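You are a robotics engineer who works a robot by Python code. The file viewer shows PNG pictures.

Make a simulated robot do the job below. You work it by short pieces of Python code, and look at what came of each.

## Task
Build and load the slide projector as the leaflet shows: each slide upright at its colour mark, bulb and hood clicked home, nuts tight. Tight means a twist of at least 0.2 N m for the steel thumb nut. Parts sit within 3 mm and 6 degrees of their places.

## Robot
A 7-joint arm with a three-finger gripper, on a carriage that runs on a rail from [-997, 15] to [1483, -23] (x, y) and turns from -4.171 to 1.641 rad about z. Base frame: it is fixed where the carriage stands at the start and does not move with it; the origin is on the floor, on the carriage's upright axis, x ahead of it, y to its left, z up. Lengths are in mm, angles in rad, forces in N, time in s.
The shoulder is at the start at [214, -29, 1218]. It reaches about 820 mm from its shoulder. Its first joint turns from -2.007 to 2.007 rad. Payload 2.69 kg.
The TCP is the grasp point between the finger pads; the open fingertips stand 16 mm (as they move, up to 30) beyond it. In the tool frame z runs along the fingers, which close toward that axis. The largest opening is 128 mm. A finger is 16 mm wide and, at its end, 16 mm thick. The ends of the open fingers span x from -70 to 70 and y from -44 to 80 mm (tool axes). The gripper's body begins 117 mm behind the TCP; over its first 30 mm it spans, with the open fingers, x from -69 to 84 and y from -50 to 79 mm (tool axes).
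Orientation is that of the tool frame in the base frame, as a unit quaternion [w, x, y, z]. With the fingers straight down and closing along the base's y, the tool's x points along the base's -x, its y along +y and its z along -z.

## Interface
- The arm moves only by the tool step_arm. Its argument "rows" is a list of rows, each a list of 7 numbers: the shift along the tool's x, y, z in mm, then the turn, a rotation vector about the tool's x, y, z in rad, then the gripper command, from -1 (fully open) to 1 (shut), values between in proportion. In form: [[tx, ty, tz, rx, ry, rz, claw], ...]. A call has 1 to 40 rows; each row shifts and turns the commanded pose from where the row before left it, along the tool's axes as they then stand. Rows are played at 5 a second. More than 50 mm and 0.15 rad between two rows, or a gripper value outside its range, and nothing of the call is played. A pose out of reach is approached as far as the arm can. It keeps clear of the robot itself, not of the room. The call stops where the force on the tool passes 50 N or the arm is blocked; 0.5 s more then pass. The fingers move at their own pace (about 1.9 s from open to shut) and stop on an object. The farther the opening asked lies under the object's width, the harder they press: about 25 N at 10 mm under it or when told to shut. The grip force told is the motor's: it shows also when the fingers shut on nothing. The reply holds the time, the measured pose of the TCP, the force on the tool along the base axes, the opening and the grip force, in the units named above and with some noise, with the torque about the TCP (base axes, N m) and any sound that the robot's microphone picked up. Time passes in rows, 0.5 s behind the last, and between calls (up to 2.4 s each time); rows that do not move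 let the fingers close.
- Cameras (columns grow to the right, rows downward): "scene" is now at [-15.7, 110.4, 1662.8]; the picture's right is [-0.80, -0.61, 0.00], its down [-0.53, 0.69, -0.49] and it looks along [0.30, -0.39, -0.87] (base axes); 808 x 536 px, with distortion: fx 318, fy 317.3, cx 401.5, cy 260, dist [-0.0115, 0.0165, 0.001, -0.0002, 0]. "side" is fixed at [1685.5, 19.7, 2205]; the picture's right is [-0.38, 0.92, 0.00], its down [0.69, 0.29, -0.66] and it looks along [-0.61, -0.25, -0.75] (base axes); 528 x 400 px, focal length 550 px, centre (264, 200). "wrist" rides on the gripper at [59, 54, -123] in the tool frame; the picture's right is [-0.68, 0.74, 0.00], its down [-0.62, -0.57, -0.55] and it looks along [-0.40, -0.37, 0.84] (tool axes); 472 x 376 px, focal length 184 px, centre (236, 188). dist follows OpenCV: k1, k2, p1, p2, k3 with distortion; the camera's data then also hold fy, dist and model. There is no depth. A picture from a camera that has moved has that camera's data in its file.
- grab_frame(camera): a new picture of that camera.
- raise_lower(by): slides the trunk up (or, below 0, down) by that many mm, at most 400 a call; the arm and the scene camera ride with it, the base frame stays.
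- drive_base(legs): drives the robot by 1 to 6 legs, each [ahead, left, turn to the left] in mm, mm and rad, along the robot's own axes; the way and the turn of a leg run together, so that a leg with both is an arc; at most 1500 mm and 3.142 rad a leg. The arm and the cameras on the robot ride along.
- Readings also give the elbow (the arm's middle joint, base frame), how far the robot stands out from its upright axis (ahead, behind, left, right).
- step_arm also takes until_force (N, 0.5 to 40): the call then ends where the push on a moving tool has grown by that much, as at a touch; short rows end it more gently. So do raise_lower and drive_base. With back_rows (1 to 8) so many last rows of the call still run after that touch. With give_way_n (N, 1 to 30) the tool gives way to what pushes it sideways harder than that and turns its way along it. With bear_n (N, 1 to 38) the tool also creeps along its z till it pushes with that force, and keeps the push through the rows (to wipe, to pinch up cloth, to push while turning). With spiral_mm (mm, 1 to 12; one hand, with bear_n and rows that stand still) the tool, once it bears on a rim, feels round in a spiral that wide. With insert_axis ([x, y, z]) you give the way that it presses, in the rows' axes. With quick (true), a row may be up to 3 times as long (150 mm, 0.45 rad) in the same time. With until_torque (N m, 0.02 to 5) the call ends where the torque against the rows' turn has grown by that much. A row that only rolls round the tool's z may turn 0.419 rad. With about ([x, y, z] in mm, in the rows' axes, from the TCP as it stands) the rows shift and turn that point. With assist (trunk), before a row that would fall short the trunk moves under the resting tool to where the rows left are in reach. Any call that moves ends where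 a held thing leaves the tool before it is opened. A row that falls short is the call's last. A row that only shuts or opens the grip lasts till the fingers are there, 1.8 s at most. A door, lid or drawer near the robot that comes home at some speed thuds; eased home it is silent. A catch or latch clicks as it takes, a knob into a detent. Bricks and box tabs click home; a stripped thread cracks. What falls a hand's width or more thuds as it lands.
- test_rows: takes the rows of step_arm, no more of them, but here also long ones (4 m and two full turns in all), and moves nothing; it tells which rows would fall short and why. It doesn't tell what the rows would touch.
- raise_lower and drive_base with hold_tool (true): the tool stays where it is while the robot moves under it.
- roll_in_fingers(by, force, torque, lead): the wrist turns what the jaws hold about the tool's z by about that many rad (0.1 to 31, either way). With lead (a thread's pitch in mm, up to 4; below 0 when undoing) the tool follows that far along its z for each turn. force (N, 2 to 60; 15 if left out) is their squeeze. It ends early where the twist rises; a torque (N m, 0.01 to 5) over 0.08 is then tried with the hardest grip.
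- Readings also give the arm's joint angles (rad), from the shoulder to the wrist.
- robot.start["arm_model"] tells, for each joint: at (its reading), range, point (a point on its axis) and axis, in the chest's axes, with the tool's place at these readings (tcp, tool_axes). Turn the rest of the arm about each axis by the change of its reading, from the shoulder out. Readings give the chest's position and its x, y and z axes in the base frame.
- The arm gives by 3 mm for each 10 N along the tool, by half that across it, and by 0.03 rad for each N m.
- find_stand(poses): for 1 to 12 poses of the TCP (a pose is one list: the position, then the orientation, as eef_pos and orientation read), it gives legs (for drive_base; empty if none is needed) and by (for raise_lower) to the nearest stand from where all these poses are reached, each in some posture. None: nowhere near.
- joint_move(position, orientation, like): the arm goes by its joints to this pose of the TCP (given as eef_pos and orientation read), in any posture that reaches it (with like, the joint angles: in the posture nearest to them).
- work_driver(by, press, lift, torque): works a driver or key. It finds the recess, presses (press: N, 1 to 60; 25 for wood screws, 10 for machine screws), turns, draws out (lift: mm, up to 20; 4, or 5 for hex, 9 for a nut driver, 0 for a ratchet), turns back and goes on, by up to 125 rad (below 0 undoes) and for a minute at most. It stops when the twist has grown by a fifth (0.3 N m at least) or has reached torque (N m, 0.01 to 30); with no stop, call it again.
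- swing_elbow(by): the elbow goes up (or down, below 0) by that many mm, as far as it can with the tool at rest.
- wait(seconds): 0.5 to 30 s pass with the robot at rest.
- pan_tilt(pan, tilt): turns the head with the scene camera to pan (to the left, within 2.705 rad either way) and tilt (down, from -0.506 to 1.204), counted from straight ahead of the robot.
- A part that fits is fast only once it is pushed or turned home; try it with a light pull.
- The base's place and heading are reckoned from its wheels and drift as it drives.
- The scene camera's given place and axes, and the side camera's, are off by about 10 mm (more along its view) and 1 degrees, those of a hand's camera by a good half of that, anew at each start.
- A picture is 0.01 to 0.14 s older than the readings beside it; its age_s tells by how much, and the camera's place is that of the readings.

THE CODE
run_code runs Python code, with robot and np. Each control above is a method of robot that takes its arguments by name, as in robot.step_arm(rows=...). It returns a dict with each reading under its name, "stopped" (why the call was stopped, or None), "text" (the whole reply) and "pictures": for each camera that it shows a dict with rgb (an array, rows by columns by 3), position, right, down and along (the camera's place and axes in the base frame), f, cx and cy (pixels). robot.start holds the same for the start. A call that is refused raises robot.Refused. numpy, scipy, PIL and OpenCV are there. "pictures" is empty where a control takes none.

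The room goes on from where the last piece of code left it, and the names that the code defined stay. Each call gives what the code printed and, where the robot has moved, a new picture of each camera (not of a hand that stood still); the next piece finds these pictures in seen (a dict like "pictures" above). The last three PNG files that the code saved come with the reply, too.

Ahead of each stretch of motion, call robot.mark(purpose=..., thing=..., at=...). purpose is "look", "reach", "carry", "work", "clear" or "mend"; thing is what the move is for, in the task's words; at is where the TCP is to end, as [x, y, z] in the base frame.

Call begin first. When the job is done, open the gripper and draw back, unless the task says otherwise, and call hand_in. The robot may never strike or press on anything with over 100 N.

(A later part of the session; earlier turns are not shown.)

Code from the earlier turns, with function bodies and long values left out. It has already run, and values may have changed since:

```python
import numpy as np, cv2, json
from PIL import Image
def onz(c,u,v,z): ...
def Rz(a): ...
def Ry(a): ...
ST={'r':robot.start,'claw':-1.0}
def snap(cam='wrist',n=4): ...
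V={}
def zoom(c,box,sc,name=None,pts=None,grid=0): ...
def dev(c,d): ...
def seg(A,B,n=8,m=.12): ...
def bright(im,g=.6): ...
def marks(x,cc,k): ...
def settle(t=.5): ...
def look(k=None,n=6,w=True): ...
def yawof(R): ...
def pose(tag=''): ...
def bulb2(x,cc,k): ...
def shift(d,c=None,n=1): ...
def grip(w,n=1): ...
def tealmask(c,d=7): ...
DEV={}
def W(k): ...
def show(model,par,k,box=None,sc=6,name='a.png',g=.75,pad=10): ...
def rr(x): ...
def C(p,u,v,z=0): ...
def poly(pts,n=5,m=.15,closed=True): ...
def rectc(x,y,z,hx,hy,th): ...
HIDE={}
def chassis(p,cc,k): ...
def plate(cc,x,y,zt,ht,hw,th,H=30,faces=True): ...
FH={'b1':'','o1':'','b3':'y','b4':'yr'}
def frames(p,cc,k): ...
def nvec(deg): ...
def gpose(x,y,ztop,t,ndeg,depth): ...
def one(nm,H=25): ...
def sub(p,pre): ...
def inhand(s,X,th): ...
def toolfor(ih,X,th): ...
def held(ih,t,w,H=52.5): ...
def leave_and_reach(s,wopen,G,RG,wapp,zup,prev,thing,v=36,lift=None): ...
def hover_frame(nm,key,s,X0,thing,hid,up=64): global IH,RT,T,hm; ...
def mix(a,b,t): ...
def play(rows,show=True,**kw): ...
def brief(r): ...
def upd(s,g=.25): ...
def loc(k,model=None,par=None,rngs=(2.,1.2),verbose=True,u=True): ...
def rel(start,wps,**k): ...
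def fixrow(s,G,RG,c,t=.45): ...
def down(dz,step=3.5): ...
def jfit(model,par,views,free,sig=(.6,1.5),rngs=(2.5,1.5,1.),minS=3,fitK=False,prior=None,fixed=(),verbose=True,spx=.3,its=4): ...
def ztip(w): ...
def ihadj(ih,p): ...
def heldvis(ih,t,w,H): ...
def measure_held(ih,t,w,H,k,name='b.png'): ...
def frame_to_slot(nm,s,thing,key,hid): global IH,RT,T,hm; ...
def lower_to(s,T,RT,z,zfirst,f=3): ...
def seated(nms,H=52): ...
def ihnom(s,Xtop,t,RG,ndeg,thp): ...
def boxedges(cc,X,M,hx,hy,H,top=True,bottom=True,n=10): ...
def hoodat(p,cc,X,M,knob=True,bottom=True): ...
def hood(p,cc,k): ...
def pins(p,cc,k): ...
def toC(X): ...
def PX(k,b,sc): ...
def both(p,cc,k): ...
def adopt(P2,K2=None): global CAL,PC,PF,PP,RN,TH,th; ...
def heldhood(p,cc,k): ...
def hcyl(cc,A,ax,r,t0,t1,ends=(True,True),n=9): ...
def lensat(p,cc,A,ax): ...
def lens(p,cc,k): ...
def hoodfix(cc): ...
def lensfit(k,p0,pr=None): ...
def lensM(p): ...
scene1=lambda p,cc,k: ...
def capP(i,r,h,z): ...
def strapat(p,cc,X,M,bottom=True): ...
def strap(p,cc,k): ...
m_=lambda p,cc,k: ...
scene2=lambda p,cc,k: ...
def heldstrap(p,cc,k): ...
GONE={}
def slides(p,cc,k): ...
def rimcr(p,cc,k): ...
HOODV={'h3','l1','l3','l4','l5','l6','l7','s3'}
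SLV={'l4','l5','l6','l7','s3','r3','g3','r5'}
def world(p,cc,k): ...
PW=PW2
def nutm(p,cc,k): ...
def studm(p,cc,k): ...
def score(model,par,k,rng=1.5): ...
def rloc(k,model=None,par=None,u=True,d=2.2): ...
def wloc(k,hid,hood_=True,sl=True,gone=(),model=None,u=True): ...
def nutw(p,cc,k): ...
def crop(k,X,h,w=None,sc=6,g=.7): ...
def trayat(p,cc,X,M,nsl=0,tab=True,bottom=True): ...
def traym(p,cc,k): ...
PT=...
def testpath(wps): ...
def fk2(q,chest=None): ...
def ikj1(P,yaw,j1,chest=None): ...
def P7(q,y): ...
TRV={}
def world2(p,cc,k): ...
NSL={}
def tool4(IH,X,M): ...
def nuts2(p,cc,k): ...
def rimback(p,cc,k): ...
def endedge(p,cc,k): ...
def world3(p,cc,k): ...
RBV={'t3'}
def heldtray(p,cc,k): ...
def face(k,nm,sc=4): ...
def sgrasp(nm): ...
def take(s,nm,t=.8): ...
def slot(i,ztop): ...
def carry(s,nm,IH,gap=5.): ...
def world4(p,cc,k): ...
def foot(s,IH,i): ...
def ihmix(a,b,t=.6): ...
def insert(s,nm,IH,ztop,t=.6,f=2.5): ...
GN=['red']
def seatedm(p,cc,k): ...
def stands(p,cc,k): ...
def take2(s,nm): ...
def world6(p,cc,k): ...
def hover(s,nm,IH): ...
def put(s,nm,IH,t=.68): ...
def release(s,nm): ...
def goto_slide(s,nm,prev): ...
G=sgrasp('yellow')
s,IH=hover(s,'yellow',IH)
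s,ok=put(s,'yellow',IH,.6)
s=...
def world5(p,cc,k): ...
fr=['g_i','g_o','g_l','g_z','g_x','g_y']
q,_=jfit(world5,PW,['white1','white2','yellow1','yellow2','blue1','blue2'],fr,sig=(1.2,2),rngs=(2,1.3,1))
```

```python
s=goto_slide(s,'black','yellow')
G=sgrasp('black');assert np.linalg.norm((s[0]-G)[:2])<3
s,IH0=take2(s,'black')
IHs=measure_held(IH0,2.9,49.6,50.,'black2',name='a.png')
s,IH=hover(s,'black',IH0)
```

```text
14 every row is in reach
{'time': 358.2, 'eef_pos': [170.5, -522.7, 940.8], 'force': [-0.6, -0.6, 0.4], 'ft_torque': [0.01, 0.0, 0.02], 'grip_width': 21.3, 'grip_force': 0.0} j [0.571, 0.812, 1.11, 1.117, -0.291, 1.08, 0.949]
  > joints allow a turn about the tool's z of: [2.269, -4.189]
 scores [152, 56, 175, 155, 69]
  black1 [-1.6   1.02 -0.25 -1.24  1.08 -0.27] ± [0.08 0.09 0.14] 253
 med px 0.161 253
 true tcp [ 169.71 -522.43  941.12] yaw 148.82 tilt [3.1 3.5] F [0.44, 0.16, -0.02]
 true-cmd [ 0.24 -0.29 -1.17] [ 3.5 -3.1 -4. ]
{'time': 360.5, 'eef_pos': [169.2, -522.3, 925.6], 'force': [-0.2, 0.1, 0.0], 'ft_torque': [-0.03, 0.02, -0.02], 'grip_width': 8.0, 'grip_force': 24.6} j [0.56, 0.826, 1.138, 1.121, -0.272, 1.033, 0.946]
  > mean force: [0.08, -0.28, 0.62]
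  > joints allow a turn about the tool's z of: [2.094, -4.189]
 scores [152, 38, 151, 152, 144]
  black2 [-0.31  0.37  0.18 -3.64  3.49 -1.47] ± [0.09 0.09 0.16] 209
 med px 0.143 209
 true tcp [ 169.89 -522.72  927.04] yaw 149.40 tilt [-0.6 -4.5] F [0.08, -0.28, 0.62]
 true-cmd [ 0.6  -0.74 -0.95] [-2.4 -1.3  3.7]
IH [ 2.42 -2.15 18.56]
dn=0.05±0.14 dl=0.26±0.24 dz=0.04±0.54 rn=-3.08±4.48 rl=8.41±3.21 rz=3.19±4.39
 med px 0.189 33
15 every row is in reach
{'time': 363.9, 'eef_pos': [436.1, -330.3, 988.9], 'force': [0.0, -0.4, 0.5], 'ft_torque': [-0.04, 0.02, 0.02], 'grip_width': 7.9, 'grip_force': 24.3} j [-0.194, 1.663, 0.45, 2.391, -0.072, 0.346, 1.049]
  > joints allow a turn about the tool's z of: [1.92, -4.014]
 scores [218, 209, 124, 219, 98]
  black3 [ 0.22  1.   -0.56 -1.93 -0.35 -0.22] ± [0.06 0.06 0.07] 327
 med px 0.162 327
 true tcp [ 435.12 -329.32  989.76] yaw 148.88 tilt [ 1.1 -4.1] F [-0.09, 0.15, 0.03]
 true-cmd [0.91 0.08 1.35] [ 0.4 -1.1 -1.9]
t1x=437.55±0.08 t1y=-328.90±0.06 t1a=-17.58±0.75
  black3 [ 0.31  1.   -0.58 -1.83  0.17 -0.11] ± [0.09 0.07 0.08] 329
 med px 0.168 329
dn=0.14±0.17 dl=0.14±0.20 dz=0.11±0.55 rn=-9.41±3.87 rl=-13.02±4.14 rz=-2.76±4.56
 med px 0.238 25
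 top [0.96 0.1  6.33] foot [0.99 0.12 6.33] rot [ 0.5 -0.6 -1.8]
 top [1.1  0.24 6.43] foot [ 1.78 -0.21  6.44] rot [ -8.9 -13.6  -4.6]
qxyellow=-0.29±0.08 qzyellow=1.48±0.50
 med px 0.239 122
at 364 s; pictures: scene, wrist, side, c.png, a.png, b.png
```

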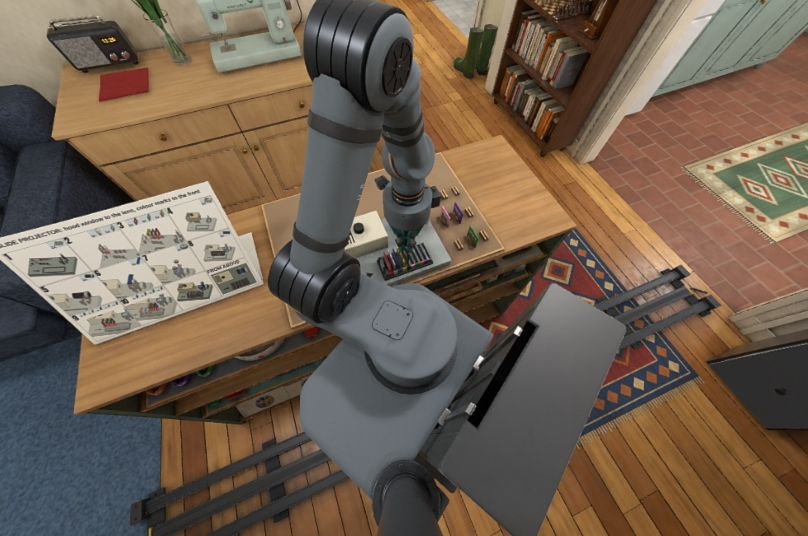

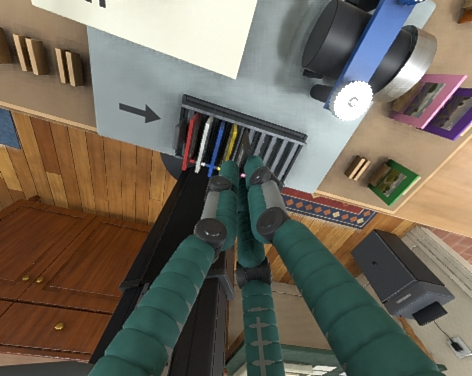

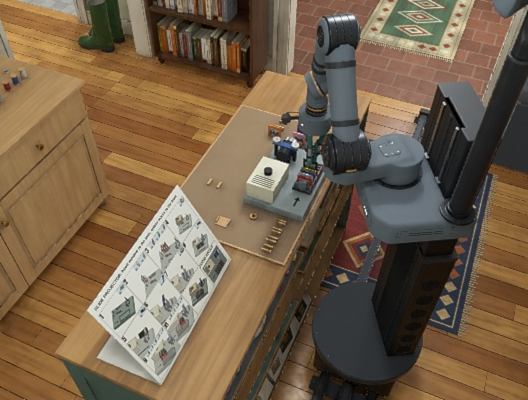

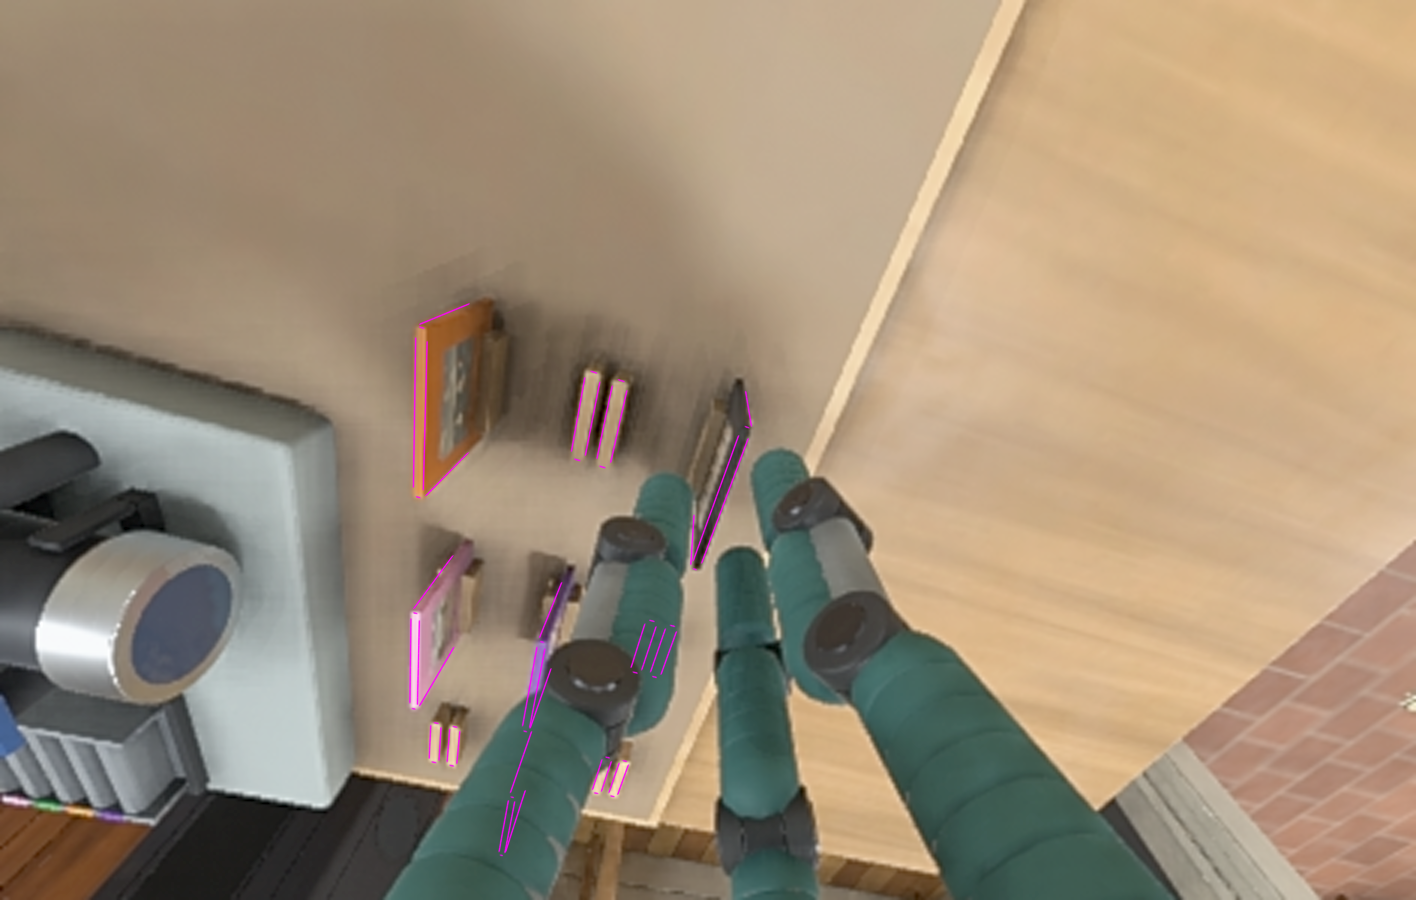

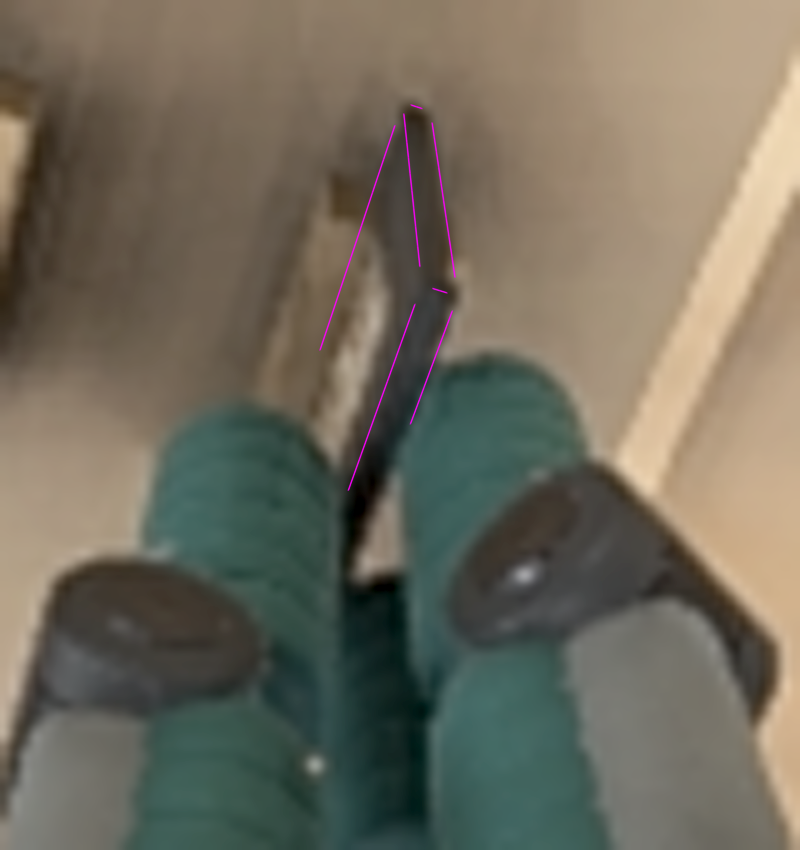

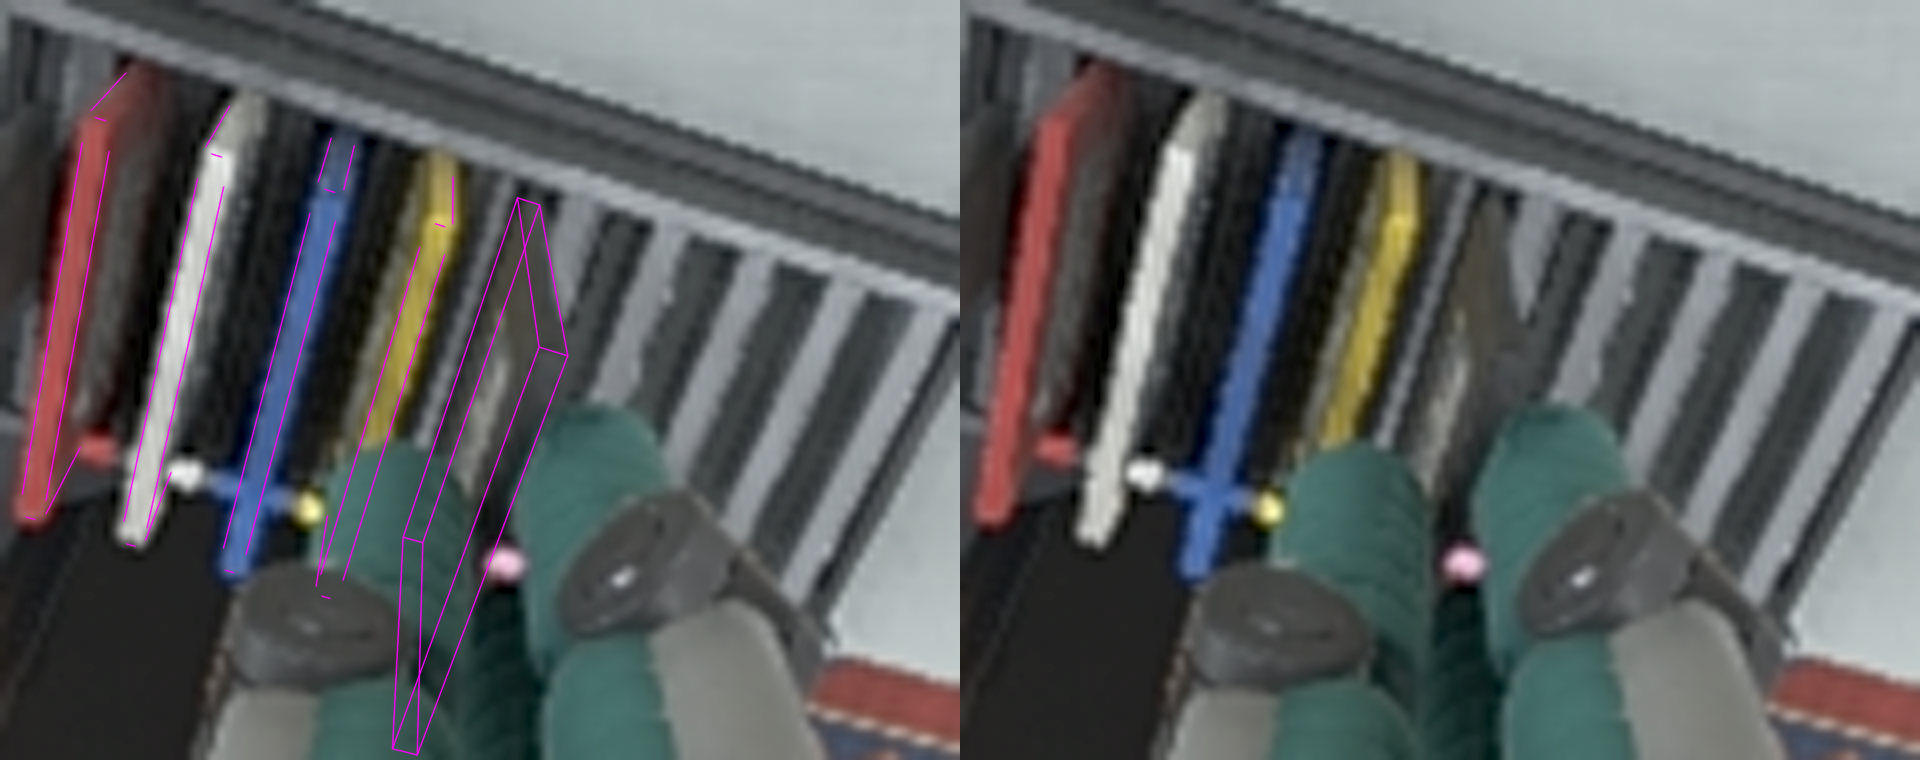

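```python
IH=ihmix(IH0,IHs,.3)
s,ok=put(s,'black',IH,.55)
if ok: s,dz=release(s,'black')
```

```text
{'time': 366.3, 'eef_pos': [433.2, -329.4, 971.7], 'force': [-0.2, 0.5, 0.3], 'ft_torque': [0.03, -0.04, 0.02], 'grip_width': 7.9, 'grip_force': 25.3} j [-0.201, 1.672, 0.522, 2.384, -0.051, 0.272, 1.063]
  > joints allow a turn about the tool's z of: [1.92, -4.014]
 scores [185, 99, 177, 146, 92]
  black4 [-0.3   0.33  0.73 -1.86  2.91  1.32] ± [0.06 0.05 0.07] 302
 med px 0.19 302
 true tcp [ 433.68 -329.67  971.73] yaw 148.91 tilt [-1.5 -4.1] F None
 true-cmd [-0.13 -0.15 -0.12] [-0.2  3.8 -1.3]
 top [ -0.6   -0.2  -11.67] foot [ -0.8   -0.22 -11.67] rot [-0.5  4.  -0.5]
top z 953.1815684739969 stopped None
 scores [174, 98, 176, 119, 79]
  black5 [-0.57  0.23  0.77 -1.93  1.59  0.73] ± [0.06 0.05 0.07] 279
 med px 0.193 279
 true tcp [ 433.45 -329.79  971.77] yaw 148.90 tilt [-0.4 -4.2] F [0.17, -0.18, 0.13]
qxblack=0.39±0.21 qzblack=-3.28±0.60
 med px 0.378 107
at 367 s; pictures: scene, wrist, side, a.png
```

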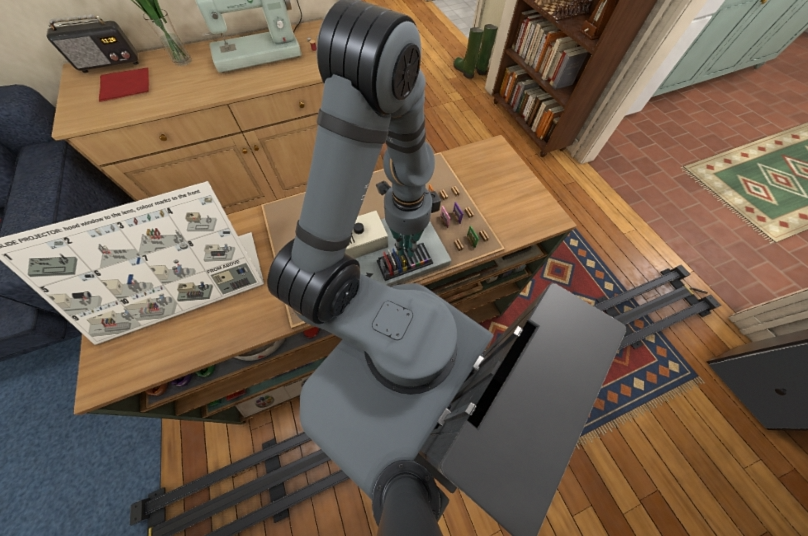

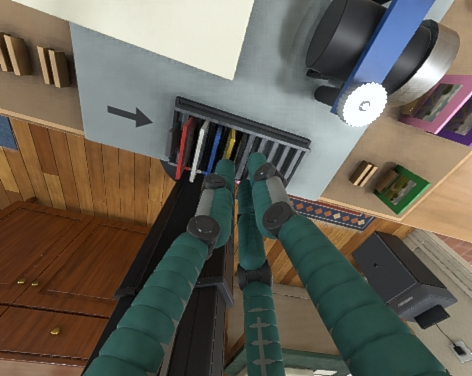

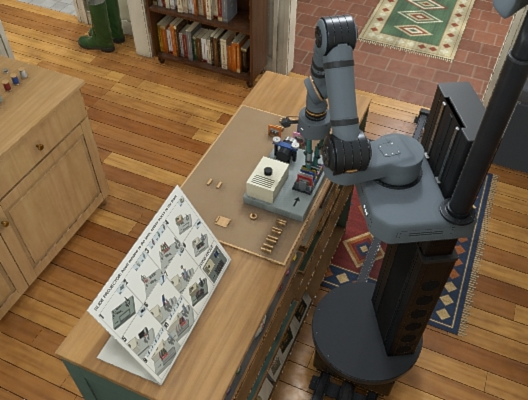

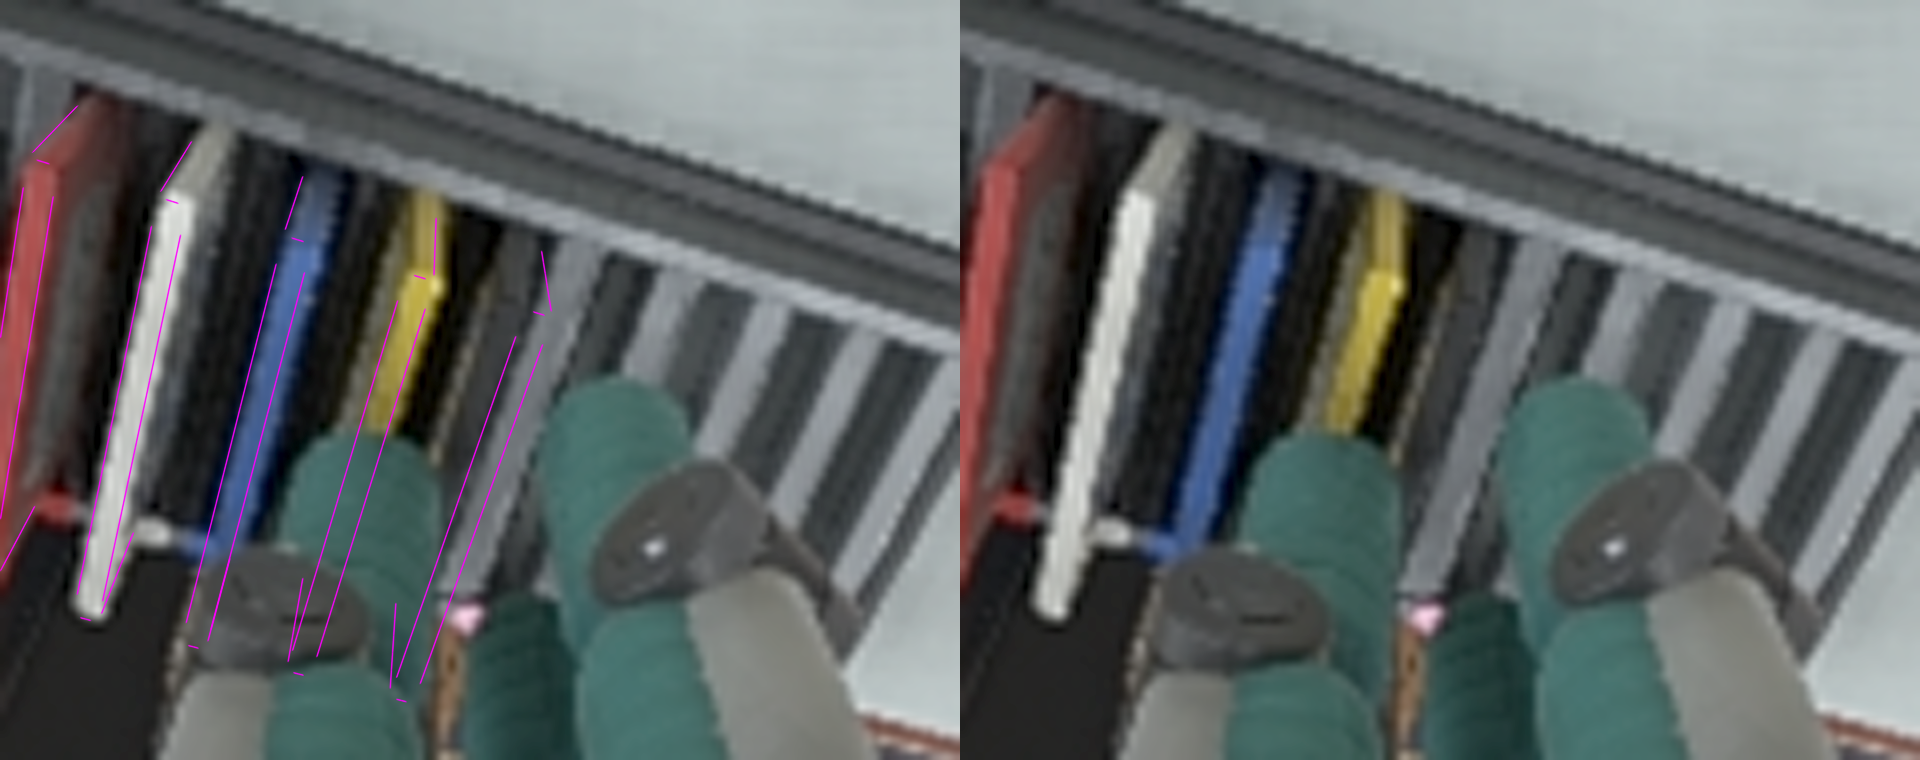

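```python
c=snap('wrist',16);V['black6']=c;DEV['black6']=DEV['black5'].copy();NSL['black6']=5
b=(215,118,270,195)
z=zoom(c,b,16).astype(np.float32);z=np.clip(z/140,0,1)**.8*255
a=show(seatedm,PW,'black6',b,16,None,g=.55)
Image.fromarray(np.hstack([a,z.astype(np.uint8)])).save('a.png')
c2=snap('scene',10);zoom(c2,(365,215,445,295),14,'b.png')
```

```text
at 367 s; pictures: a.png, b.png
```

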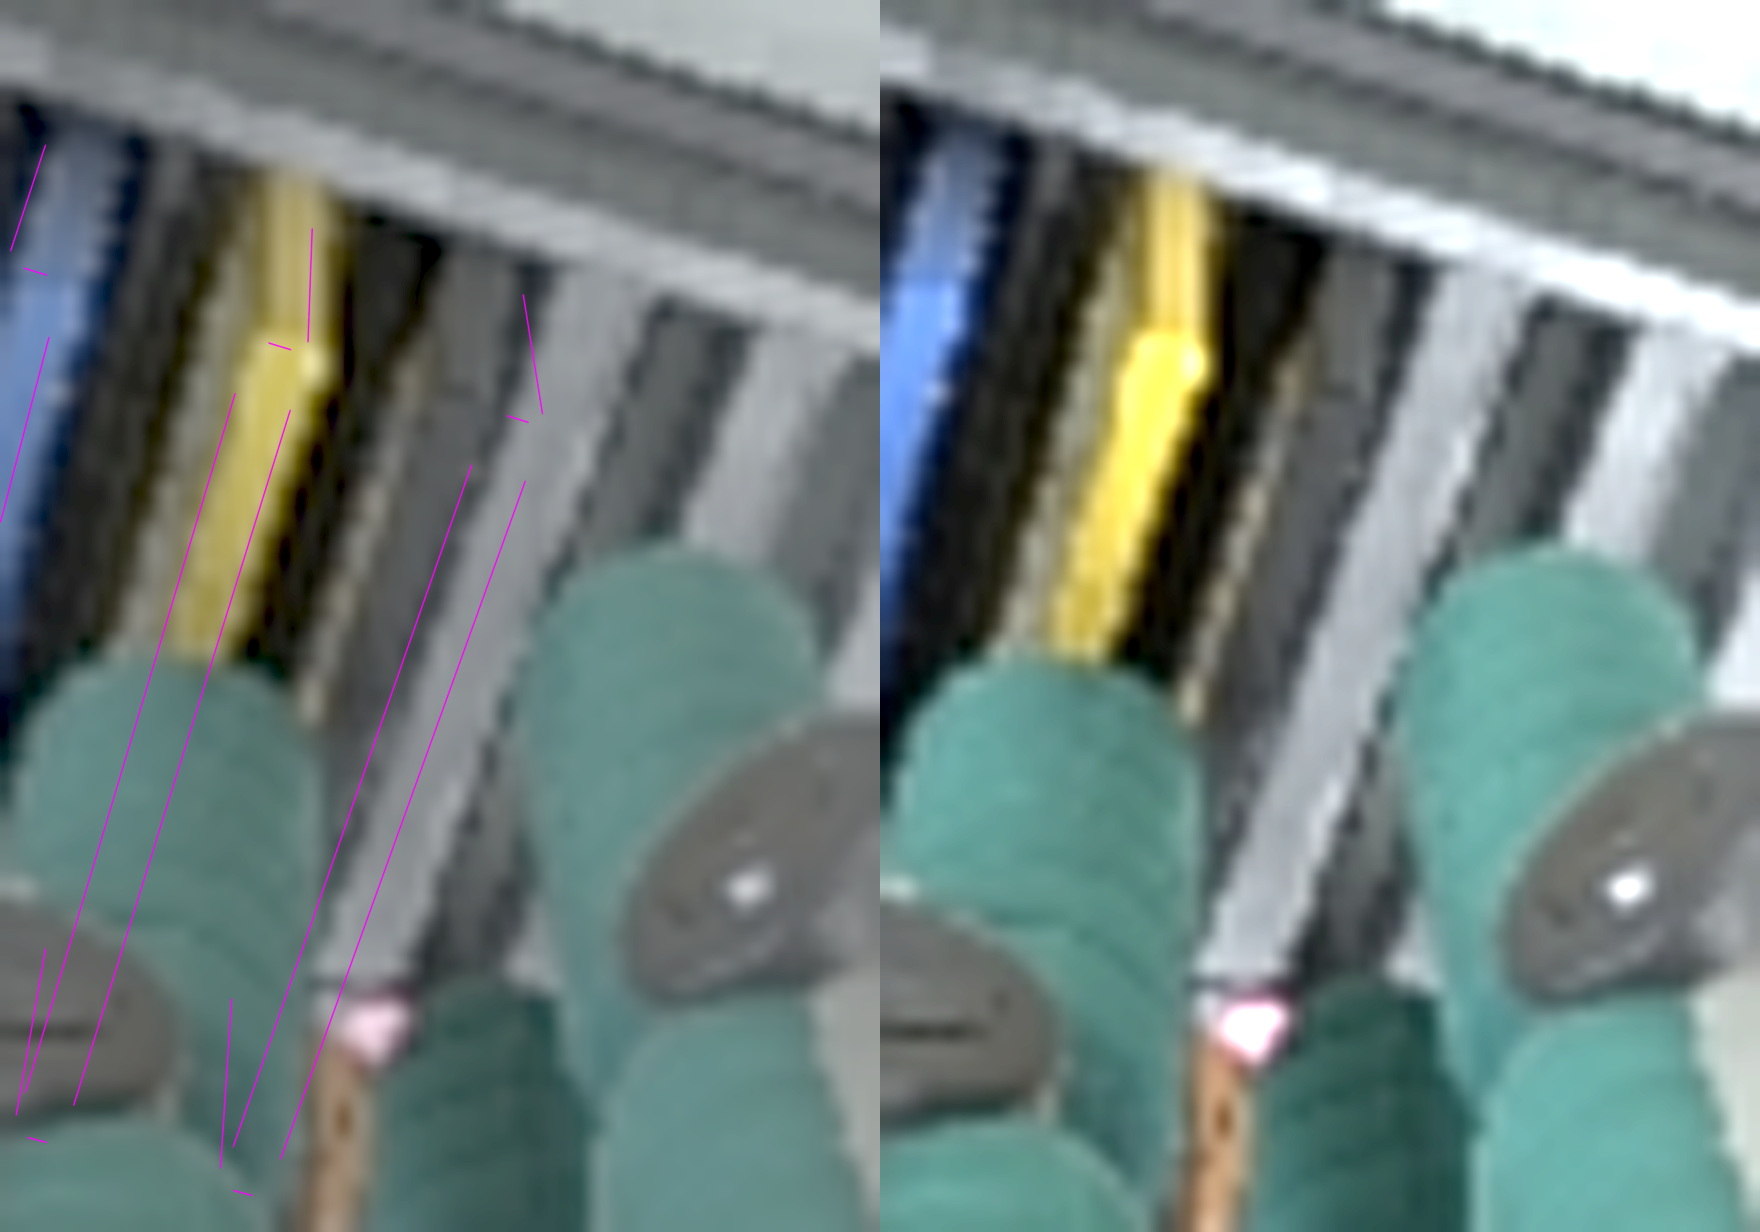

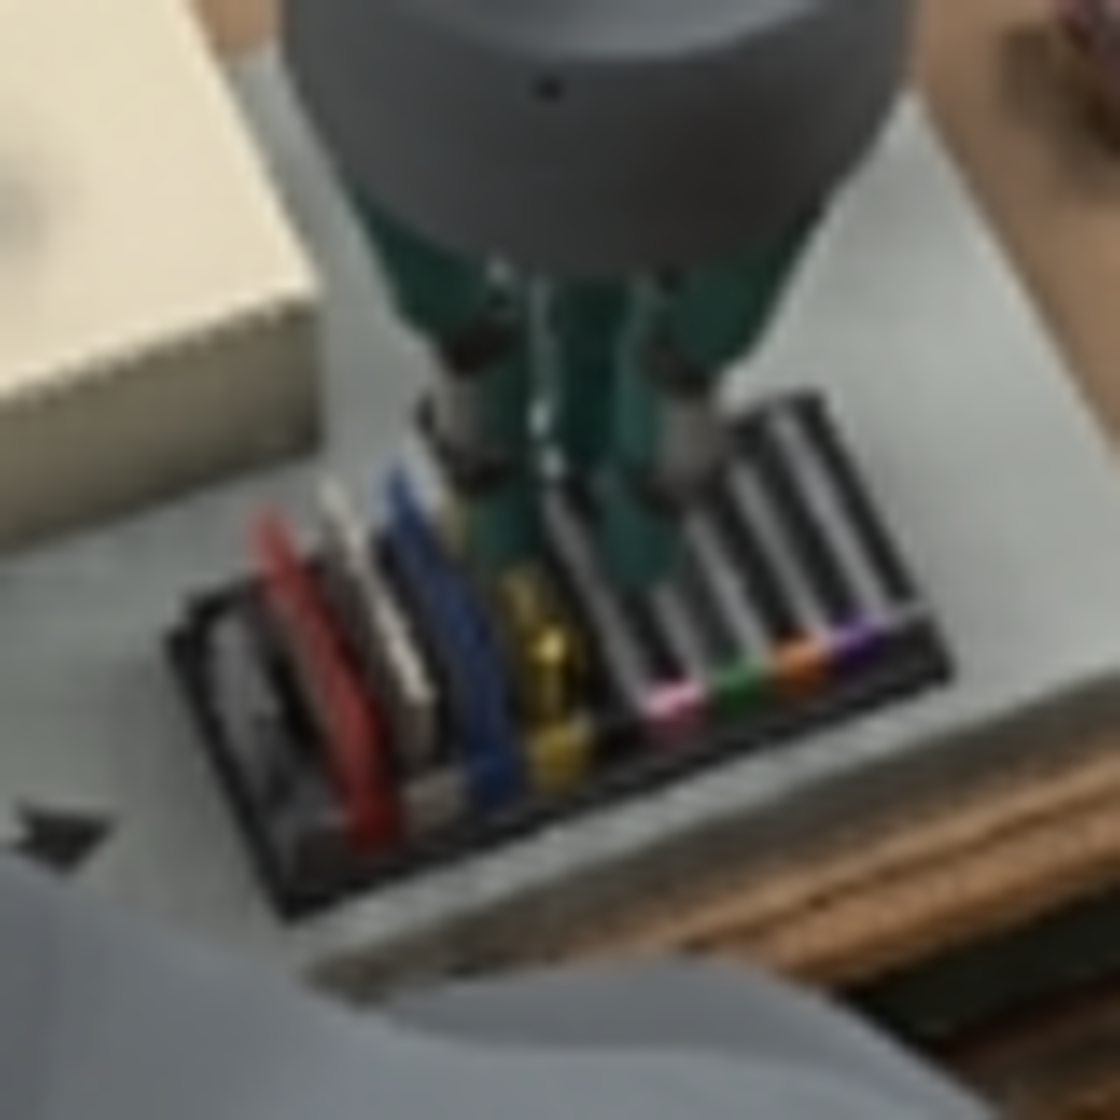

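```python
k='black6';TRV[k]='t1';RBV.add(k);HIDE[k]='mygrsdnwUeTBR';FH[k]='gmry';GONE[k]=tuple(GN);HOODV.add(k);SLV.add(k)
q,_=jfit(world4,PW,[k],['t1x','t1y'],sig=(1.2,2),rngs=(1.3,1))
for n_ in ['t1x','t1y']:PW[n_]=q[n_]
s=(W(k)['tp'],W(k)['tR']);print(s[0])
A=PX(k,(215,118),16);Mt=Rz(PW['t1a']/1000)
def inslot(X,i): return (Mt.T@(X-slot(i,0))).round(2)
print('black top corner',inslot(onz(*A(468,396),942.7),4),'black at wall',inslot(onz(*A(478,250),916),4))
print('black top edge',inslot(onz(*A(368,670),942.7),4))
print('yellow top corner',inslot(onz(*A(288,340),942.7),3),'at wall',inslot(onz(*A(292,185),916),3))
print('blue top corner',inslot(onz(*A(50,280),942.7),2))
print('divider',inslot(onz(*A(555,275),912.45),4),inslot(onz(*A(655,295),912.45),4),inslot(onz(*A(430,690),912.45),4),inslot(onz(*A(515,690),912.45),4))
def leanm(p,cc,k):
    X=slot(4,892.7)+Mt@[p['fx'],p['fy'],0];M=Mt@Ry(np.radians(p['l']));q=[X+M@[a*1.5,b*24.8,50] for a,b in((1,1),(-1,1),(-1,-1),(1,-1))]
    return poly(q,2,0)+[seg(q[2],q[2]-M[:,2]*28,2,0),seg(q[3],q[3]-M[:,2]*28,2,0)]
show(lambda p,cc,k:leanm(p,cc,k)+trayat(PT,cc,np.array([PW['t1x'],PW['t1y'],PW['t1z']]),Mt,nsl=3,bottom=False),dict(fx=-.6,fy=0,l=4.3),k,(215,118,270,195),16,'a.png',g=.55);
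```

```text
t1x=436.86±0.07 t1y=-329.09±0.05
  black6 [-0.89  0.11  0.8  -1.33  0.29  0.93] ± [0.07 0.05 0.06] 299
 med px 0.154 299
[ 433.13 -329.91  971.8 ]
black top corner [  3.16 -25.07 942.7 ] black at wall [  1.62 -25.04 916.  ]
black top edge [  3.44  -9.31 942.7 ]
yellow top corner [  0.08 -25.1  942.7 ] at wall [  0.45 -25.38 916.  ]
blue top corner [ -0.41 -24.48 942.7 ]
divider [ -3.69 -24.04 912.45] [ -9.79 -24.7  912.45] [ -5.01   3.71 912.45] [-10.24   2.07 912.45]
at 367 s; pictures: a.png
```

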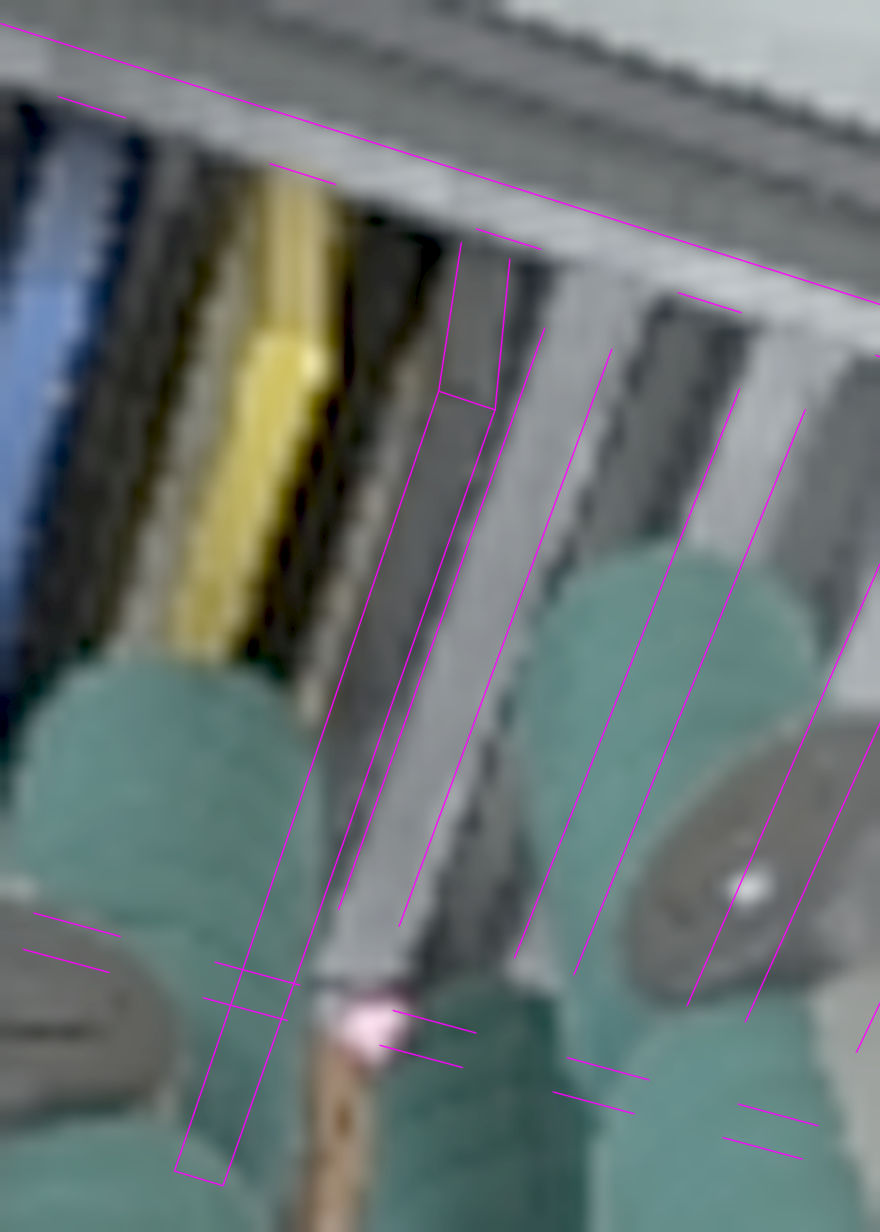

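```python
robot.mark(purpose='mend',thing='black slide',at=[420.5,-329.7,971])
R=ST['cmd'][1];cl=ST['claw']
def mv(d): return [*(R.T@np.array(d,float)).tolist(),0,0,0,cl]
ax=Mt[:,0]
r=play([mv(-5*ax+[0,0,.6]),mv(-3.6*ax)]+[mv([0,0,-.6])]*6,until_force=1.6)
k='black7';c=look(k,w=False);TRV[k]='t1';NSL[k]=5;RBV.add(k)
s=wloc(k,'mygrsdnwUeTBR',model=world4,gone=tuple(GN))
print('lone finger over slot at',inslot(s[0]+15.5*ax,4))
show(leanm,dict(fx=-.6,fy=0,l=4.3),k,(205,118,270,195),14,'a.png',g=.55);
```

```text
{'time': 368.8, 'eef_pos': [425.5, -330.9, 969.1], 'force': [-0.1, -0.6, 0.7], 'ft_torque': [-0.03, 0.0, 0.01], 'grip_width': 14.9, 'grip_force': 0.0} j [-0.18, 1.672, 0.532, 2.367, -0.054, 0.279, 1.042]
  > joints allow a turn about the tool's z of: [2.094, -4.014]
  > stopped in row 7: the force on the tool changed by as much as was asked; the commanded pose now lies on the row's line, as far along as the tool got
 scores [206, 204, 112, 61, 66]
  black7 [ 0.33  0.08 -0.49 -0.12 -2.55  1.81] ± [0.05 0.05 0.06] 300
 med px 0.157 300
 true tcp [ 424.43 -329.87  970.36] yaw 148.90 tilt [ 1.3 -3.7] F None
lone finger over slot at [  3.19  -0.99 970.36]
at 369 s; pictures: scene, wrist, side, a.png
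```

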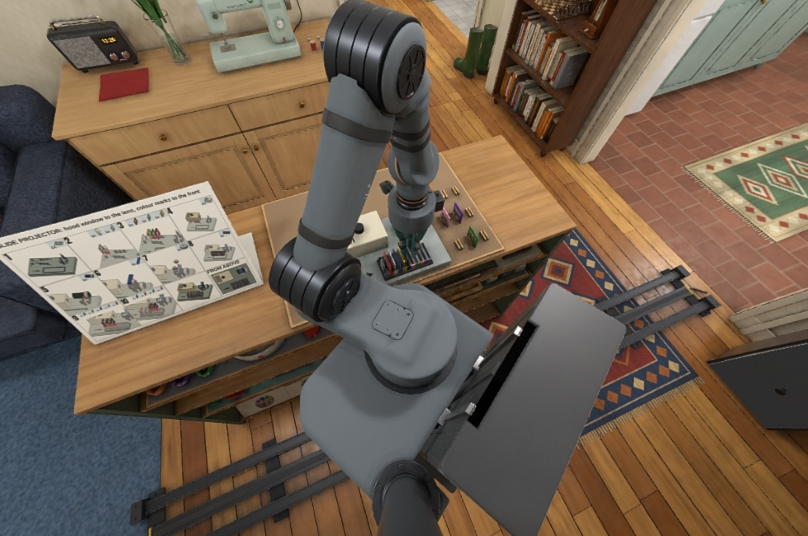

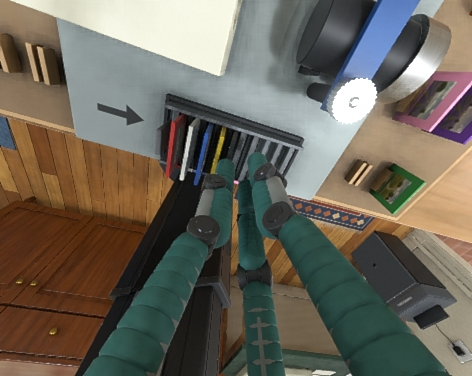

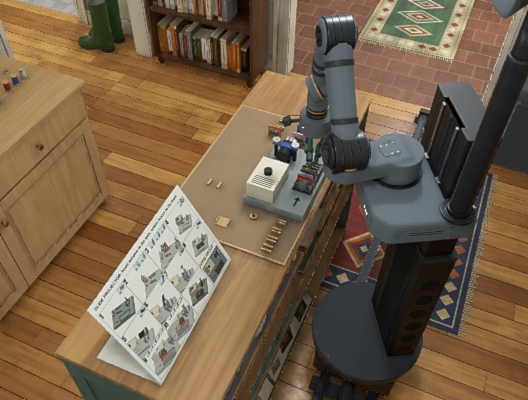

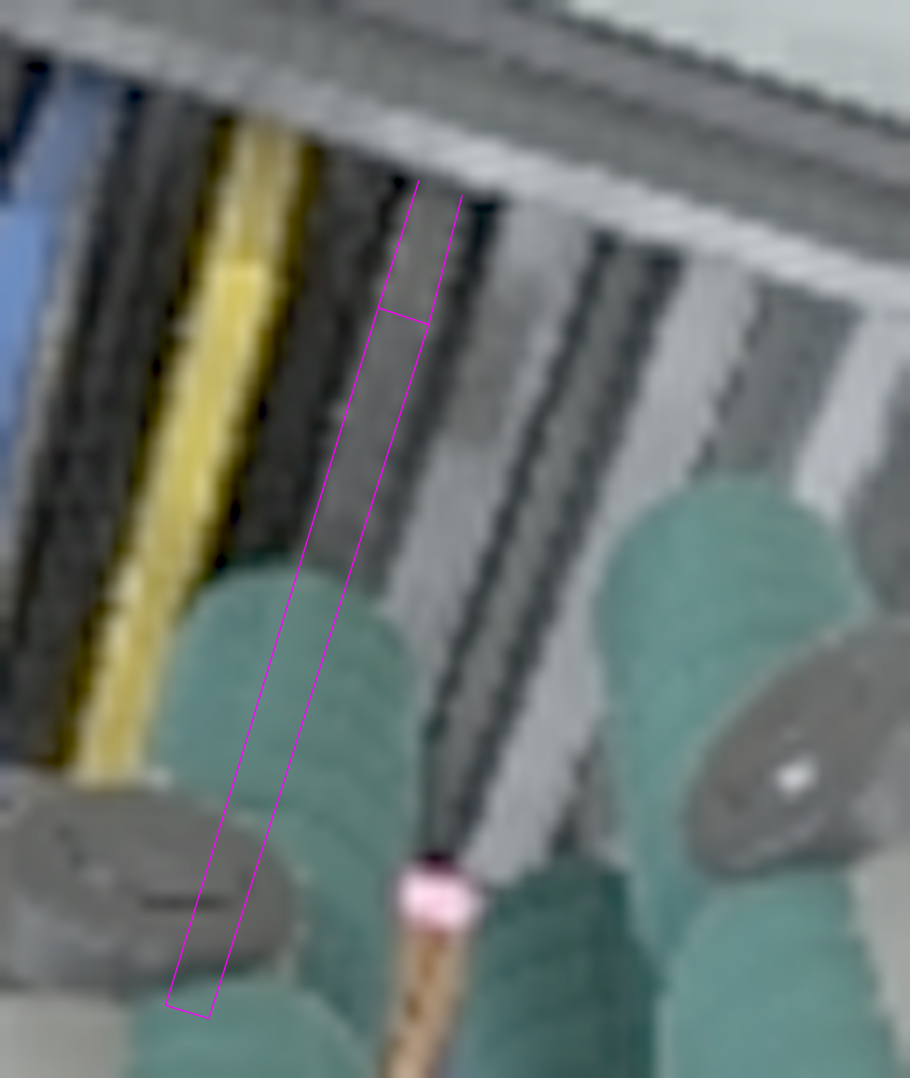

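```python
robot.mark(purpose='mend',thing='black slide',at=[420.7,-329.8,970])
R=ST['cmd'][1]
r=play([mv([0,0,-.4]),mv(-1.25*ax),mv(-1.25*ax),mv(-1.2*ax)],bear_n=1.8)
k='black8';c=look(k,w=False);TRV[k]='t1';NSL[k]=5;RBV.add(k)
s=wloc(k,'mygrsdnwUeTBR',model=world4,gone=tuple(GN))
q,_=jfit(world4,PW,[k],['t1x','t1y'],sig=(1.2,2),rngs=(1.3,1))
print('lone finger over slot at',inslot(s[0]+15.5*ax,4))
a=show(leanm,dict(fx=-.6,fy=0,l=0),k,(205,118,270,195),14,None,g=.55);Image.fromarray(np.hstack([a,bright(zoom(V[k],(205,118,270,195),14),.55)])).save('a.png')
```

```text
{'time': 370.0, 'eef_pos': [421.3, -330.0, 969.9], 'force': [0.6, -0.1, 0.9], 'ft_torque': [-0.02, 0.0, 0.03], 'grip_width': 14.9, 'grip_force': 0.0} j [-0.173, 1.674, 0.534, 2.361, -0.052, 0.283, 1.028]
  > joints allow a turn about the tool's z of: [2.094, -4.014]
 scores [202, 127, 155, 201, 85]
  black8 [-0.3   0.97 -0.68  0.75  1.48 -0.14] ± [0.05 0.05 0.06] 296
 med px 0.161 296
 true tcp [ 421.41 -329.03  970.3 ] yaw 148.91 tilt [ 0.3 -2.9] F None
t1x=436.82±0.08 t1y=-329.06±0.05
  black8 [-0.33  0.98 -0.65  0.74  1.35 -0.13] ± [0.06 0.05 0.06] 298
 med px 0.16 298
lone finger over slot at [  0.15  -0.21 970.3 ]
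at 371 s; pictures: scene, wrist, side, a.png
```

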